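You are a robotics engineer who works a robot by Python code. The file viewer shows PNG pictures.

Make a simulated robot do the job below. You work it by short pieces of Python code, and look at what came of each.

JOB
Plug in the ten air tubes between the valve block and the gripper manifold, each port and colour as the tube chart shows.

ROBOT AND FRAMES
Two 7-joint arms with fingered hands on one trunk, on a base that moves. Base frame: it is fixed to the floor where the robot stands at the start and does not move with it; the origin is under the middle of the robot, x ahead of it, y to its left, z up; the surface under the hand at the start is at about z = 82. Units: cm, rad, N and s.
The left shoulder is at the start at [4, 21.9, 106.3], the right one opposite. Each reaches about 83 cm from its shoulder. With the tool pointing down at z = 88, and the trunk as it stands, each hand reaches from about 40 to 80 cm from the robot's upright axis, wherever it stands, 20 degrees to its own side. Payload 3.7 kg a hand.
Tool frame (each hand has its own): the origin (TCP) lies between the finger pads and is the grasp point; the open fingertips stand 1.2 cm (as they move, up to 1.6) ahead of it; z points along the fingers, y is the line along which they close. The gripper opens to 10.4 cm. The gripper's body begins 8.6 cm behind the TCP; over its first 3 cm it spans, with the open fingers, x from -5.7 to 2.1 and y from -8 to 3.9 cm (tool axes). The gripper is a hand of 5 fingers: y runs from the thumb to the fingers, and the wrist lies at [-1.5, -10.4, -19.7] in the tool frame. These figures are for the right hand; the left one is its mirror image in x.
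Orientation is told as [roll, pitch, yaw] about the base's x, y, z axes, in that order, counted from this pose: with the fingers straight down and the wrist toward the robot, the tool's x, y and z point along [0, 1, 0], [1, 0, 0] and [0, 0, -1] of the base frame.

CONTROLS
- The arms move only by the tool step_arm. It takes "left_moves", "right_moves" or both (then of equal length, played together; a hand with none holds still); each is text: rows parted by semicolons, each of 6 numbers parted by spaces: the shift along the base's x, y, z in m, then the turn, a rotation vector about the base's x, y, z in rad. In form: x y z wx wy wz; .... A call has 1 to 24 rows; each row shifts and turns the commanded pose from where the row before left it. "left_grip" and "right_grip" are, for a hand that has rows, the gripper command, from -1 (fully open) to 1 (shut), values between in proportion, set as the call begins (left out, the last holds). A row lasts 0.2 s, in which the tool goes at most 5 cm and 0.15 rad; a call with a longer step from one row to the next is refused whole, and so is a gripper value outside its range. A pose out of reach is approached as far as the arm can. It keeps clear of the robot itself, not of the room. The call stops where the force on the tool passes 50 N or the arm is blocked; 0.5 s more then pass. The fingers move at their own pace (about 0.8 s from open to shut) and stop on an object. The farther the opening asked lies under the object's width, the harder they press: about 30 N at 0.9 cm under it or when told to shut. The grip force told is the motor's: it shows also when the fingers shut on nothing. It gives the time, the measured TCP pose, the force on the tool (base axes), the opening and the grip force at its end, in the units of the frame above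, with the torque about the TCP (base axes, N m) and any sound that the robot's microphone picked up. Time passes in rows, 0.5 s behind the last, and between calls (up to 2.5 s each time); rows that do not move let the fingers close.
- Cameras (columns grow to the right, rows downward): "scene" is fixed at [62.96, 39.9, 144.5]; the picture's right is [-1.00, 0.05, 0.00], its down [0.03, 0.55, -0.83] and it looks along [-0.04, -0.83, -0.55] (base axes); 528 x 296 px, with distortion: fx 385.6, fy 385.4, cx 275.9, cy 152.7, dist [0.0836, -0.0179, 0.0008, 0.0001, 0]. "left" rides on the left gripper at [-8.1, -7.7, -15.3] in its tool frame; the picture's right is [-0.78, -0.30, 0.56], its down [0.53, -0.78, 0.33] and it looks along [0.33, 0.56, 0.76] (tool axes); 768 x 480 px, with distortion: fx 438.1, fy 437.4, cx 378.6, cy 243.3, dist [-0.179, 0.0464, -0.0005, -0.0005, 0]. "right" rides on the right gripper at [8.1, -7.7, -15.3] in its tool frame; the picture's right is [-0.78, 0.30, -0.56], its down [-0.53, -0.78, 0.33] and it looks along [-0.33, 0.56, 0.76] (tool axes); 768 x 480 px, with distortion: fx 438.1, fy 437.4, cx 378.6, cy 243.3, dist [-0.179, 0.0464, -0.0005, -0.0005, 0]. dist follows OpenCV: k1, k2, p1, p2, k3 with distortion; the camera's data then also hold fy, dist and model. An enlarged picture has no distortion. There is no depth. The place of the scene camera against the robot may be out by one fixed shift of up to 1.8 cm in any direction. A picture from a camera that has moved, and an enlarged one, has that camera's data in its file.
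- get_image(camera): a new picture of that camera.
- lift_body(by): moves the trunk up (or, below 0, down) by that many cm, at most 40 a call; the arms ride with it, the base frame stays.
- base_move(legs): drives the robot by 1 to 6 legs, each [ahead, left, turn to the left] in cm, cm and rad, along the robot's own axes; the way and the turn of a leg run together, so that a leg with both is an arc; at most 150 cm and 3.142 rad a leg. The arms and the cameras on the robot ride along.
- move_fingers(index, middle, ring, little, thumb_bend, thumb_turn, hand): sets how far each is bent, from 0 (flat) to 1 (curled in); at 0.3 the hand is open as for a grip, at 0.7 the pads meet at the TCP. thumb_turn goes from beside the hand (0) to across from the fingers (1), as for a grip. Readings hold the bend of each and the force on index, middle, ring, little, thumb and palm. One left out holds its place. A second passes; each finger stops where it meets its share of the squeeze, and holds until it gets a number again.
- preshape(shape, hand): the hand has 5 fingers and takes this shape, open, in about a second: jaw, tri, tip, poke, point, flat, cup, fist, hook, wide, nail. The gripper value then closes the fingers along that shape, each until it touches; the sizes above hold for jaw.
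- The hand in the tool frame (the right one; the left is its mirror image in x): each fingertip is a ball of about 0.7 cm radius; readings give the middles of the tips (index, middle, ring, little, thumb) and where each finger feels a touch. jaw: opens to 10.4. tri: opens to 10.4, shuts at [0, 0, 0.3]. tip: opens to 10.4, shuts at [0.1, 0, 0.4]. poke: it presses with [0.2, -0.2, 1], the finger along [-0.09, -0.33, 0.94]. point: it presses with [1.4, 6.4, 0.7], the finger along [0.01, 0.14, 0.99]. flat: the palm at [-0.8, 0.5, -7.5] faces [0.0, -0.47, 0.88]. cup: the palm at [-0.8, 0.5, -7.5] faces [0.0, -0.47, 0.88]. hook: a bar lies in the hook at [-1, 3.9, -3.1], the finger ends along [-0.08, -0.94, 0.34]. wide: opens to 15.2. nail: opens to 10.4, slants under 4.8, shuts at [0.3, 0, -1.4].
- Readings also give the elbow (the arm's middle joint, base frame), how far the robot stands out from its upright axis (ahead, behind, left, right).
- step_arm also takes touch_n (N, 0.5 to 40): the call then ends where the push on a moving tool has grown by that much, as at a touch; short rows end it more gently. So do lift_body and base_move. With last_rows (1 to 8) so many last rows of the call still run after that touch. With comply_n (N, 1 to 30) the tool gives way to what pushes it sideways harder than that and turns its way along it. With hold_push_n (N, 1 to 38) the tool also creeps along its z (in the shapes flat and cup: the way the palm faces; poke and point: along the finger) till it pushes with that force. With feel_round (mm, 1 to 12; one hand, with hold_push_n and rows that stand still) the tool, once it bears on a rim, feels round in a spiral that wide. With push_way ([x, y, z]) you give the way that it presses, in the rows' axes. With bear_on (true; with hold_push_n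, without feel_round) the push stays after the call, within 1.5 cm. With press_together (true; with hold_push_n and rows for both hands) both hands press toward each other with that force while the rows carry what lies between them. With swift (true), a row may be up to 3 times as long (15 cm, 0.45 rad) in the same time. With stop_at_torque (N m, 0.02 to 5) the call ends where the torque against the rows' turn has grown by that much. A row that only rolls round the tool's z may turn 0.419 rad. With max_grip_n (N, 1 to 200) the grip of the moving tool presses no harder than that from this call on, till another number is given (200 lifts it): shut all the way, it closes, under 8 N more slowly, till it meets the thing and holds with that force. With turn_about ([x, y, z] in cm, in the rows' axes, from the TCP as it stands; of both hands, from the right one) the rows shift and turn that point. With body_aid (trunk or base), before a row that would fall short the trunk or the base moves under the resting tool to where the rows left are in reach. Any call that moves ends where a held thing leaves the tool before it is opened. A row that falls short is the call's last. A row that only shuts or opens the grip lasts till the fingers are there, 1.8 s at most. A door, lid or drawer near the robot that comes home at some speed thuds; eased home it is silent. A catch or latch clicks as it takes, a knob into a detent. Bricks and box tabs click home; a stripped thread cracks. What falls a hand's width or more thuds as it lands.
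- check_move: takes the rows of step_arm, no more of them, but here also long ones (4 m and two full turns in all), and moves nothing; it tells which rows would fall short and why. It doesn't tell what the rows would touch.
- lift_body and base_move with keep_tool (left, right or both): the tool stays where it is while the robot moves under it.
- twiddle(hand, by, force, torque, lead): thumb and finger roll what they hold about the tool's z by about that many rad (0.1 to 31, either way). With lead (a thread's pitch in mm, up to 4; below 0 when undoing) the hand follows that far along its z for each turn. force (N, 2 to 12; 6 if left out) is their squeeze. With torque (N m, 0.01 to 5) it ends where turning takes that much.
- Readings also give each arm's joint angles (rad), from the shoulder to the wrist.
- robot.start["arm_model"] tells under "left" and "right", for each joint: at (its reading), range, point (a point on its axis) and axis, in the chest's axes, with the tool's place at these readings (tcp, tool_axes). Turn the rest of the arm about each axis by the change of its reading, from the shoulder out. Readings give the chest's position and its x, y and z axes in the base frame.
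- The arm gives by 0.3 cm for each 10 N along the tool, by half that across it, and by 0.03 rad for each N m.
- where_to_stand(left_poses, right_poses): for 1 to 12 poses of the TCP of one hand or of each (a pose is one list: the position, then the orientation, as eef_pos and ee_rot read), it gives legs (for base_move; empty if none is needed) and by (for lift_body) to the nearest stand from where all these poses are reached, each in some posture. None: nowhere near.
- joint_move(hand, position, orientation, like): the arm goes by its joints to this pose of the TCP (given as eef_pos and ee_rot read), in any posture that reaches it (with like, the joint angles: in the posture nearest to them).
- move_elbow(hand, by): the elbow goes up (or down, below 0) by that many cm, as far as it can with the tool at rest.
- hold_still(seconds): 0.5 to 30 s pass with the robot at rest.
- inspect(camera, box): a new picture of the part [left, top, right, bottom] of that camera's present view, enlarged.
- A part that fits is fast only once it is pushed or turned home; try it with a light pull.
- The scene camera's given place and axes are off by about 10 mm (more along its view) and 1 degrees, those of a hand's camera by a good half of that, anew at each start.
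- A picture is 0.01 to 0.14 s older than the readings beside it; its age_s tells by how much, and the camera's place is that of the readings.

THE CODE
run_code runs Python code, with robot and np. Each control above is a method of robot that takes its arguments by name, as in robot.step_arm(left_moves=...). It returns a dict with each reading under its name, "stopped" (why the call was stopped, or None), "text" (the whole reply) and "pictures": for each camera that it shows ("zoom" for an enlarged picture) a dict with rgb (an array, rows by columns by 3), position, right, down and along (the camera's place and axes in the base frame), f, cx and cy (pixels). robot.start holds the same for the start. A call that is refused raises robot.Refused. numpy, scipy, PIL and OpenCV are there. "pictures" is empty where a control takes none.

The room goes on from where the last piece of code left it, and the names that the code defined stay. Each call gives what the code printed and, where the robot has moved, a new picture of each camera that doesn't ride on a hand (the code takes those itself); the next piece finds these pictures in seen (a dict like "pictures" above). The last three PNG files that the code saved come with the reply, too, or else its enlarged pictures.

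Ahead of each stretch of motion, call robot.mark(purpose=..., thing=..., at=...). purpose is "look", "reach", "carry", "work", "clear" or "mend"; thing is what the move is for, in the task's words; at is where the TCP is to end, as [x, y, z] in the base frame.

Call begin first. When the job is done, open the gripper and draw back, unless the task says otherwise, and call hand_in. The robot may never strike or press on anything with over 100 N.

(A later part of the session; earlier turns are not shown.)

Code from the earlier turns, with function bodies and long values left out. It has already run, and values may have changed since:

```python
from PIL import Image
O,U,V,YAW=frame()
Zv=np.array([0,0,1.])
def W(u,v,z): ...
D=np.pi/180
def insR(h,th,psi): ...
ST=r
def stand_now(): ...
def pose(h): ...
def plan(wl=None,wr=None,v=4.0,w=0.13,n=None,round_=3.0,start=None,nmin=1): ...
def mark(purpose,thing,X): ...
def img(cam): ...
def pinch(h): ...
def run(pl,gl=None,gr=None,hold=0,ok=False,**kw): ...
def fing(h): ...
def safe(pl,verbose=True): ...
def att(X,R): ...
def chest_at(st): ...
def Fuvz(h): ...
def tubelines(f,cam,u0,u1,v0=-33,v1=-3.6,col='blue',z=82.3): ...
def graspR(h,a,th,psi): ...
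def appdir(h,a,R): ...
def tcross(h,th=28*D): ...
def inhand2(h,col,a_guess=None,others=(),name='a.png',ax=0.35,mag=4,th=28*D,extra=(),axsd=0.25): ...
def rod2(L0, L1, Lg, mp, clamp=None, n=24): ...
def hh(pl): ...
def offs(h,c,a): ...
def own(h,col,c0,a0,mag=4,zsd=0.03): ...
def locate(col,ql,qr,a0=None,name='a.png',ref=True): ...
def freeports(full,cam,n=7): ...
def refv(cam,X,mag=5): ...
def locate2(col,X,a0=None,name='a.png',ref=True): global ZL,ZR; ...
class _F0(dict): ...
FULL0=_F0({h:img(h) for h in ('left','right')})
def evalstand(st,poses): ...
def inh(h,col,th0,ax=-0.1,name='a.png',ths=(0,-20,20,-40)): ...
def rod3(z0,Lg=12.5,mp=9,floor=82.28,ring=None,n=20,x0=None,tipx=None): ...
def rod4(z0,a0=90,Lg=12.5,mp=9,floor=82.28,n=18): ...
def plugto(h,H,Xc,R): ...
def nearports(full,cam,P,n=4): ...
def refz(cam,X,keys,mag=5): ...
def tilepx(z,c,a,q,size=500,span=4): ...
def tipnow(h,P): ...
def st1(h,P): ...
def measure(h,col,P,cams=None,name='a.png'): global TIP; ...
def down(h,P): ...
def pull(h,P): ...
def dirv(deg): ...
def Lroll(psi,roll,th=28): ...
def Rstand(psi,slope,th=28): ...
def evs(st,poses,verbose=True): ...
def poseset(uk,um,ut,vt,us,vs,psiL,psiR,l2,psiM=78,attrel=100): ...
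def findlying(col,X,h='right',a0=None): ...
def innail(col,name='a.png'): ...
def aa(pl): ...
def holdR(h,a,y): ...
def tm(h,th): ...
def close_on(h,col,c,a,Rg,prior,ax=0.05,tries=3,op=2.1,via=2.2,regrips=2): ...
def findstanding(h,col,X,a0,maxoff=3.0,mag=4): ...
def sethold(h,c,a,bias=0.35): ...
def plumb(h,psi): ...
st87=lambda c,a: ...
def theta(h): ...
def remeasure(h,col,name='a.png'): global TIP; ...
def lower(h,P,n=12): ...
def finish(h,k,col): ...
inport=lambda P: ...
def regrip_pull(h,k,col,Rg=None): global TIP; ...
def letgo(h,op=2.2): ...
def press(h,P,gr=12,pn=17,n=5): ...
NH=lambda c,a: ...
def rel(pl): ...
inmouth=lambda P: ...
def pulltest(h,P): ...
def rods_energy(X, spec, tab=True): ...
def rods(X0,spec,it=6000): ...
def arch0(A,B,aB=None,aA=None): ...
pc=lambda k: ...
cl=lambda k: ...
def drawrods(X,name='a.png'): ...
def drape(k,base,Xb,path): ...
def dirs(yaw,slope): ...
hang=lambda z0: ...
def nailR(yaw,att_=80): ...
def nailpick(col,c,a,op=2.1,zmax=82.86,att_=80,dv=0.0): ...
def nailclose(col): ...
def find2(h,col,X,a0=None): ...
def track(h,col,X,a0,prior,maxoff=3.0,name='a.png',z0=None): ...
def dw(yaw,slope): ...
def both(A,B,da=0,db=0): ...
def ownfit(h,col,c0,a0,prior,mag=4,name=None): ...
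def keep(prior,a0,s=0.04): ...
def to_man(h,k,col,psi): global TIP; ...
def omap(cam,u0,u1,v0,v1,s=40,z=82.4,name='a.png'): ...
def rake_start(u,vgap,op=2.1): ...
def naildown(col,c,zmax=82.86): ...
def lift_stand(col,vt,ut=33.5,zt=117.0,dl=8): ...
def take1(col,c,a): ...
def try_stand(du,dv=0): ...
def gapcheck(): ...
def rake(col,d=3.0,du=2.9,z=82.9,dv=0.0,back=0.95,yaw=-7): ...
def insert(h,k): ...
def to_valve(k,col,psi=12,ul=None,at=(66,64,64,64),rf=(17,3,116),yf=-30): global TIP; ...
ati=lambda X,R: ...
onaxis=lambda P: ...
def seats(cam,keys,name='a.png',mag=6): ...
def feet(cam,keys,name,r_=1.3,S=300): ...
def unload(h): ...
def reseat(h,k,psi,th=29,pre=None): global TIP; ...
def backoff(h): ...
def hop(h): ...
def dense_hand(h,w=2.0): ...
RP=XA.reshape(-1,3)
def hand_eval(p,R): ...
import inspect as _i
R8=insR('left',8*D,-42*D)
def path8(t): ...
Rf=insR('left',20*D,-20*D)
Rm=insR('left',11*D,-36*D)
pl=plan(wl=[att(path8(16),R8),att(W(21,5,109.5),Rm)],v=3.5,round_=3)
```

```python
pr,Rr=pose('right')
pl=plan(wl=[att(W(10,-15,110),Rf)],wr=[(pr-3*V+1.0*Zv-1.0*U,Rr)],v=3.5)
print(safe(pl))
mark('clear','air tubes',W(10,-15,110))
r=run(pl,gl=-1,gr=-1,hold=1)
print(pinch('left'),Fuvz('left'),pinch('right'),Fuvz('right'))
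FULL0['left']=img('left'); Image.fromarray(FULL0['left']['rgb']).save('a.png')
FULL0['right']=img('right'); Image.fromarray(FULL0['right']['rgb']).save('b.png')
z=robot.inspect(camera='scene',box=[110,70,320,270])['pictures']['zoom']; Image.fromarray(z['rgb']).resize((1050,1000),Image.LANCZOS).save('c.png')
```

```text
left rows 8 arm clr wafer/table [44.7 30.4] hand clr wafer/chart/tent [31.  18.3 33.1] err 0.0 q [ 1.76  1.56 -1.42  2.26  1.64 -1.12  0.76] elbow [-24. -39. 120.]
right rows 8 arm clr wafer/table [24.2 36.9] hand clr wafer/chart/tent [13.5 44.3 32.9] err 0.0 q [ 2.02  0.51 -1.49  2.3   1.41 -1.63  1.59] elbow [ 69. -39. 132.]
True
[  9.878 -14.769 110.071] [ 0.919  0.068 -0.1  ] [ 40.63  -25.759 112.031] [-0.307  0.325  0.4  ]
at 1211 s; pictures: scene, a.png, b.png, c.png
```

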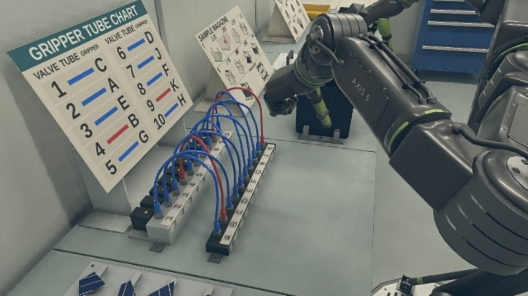

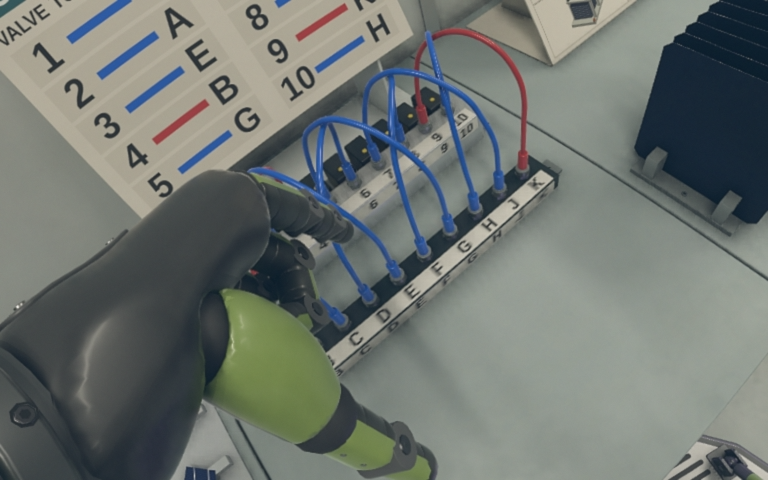

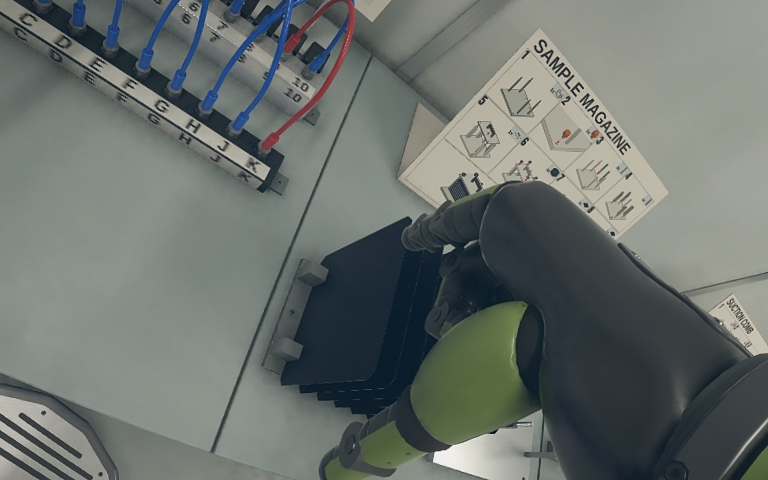

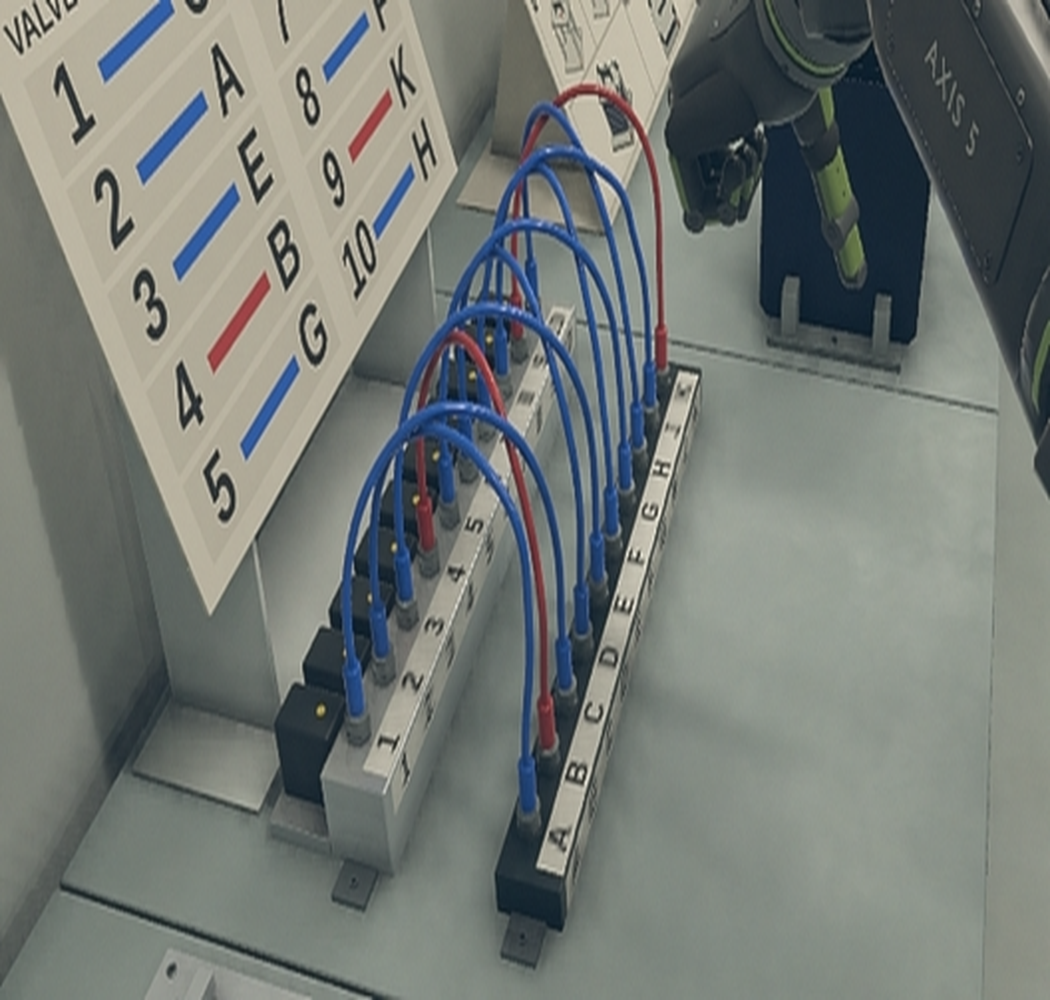

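```python
feet('left',['6','7','8','9','10','C','D','E','F','G','H','J'],'a.png',S=260)
feet('right',['C','D','E','F','G','H','J','K','7','9','10'],'b.png',S=260)
z=robot.inspect(camera='scene',box=[140,160,252,245])['pictures']['zoom']; print(z['rgb'].shape); Image.fromarray(z['rgb']).resize((1120,850),Image.LANCZOS).save('c.png')
```

```text
(296, 528, 3)
at 1226 s; pictures: a.png, b.png, c.png
```

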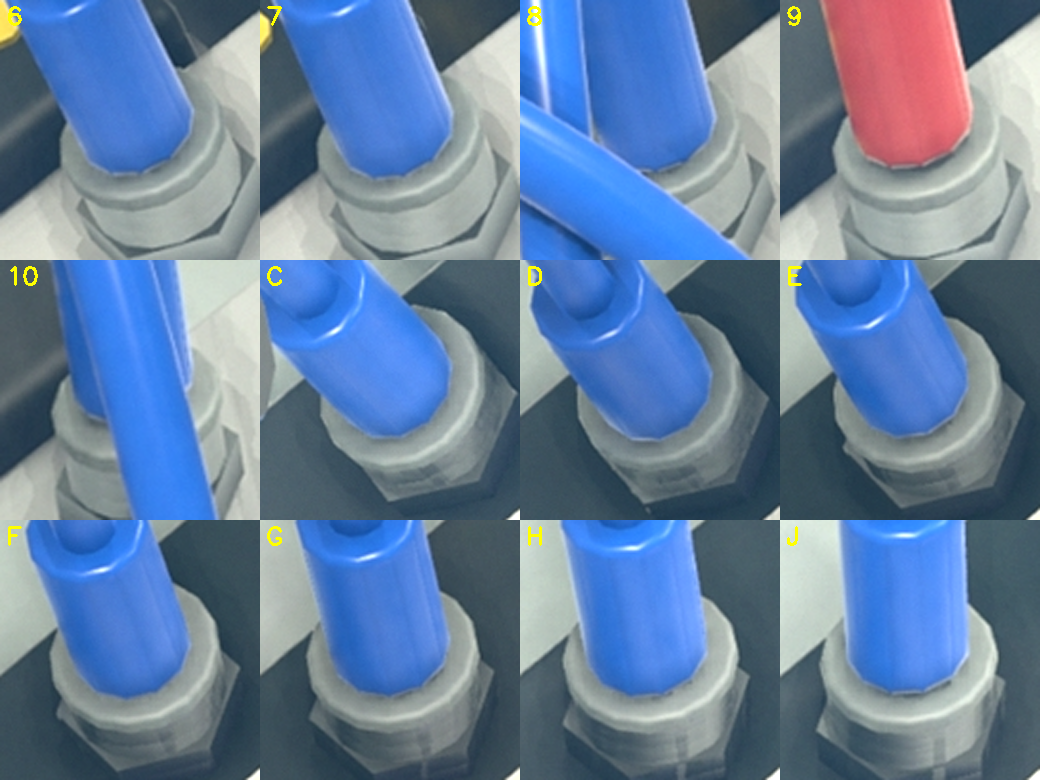

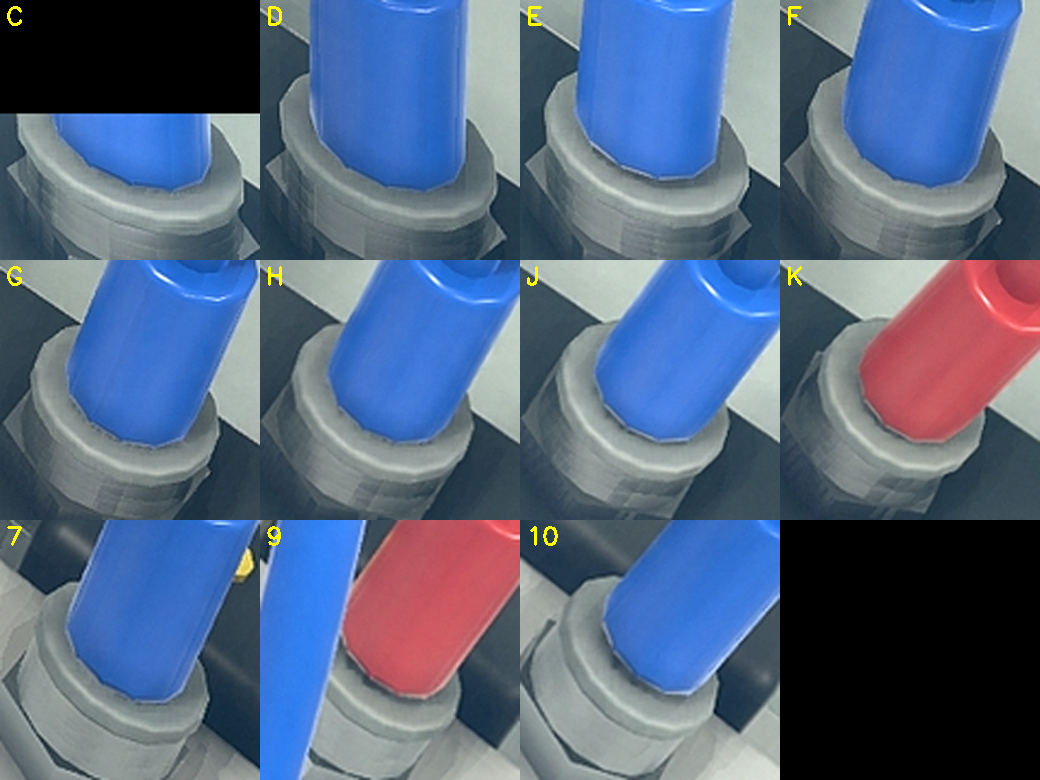

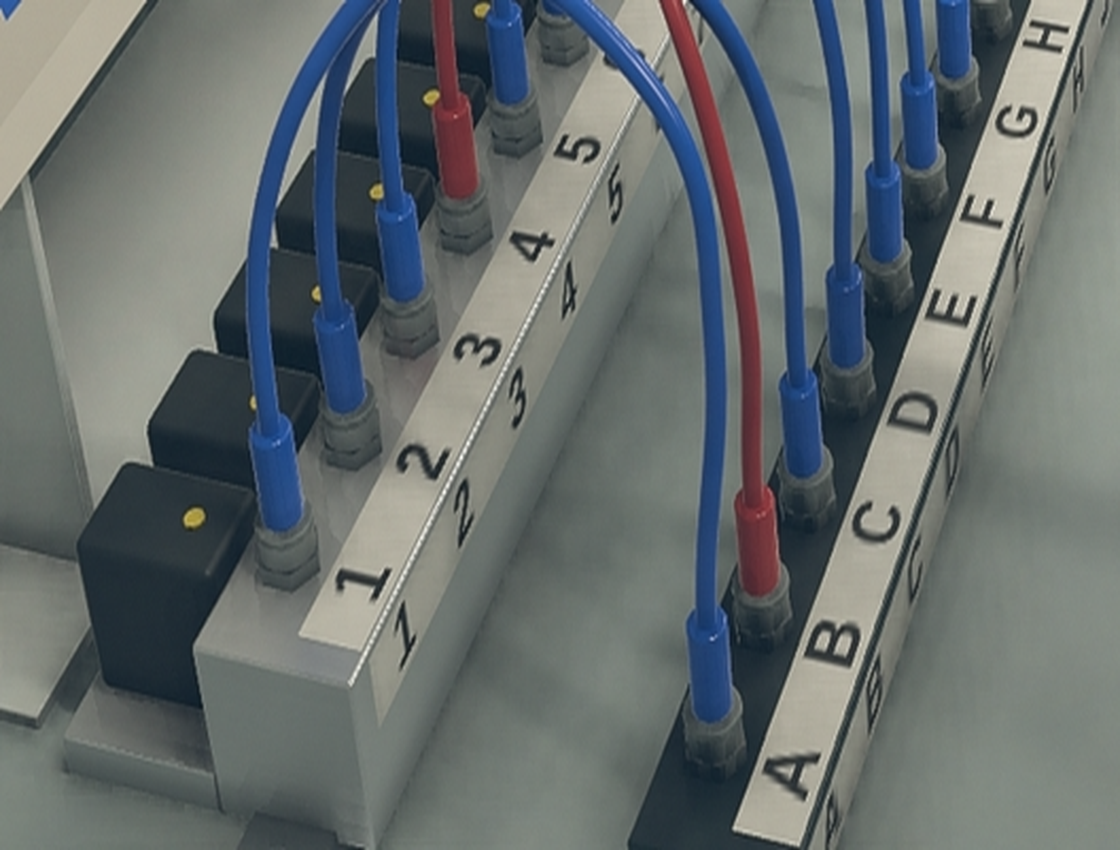

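Request:
hand_in()

```text
Handed in.
```

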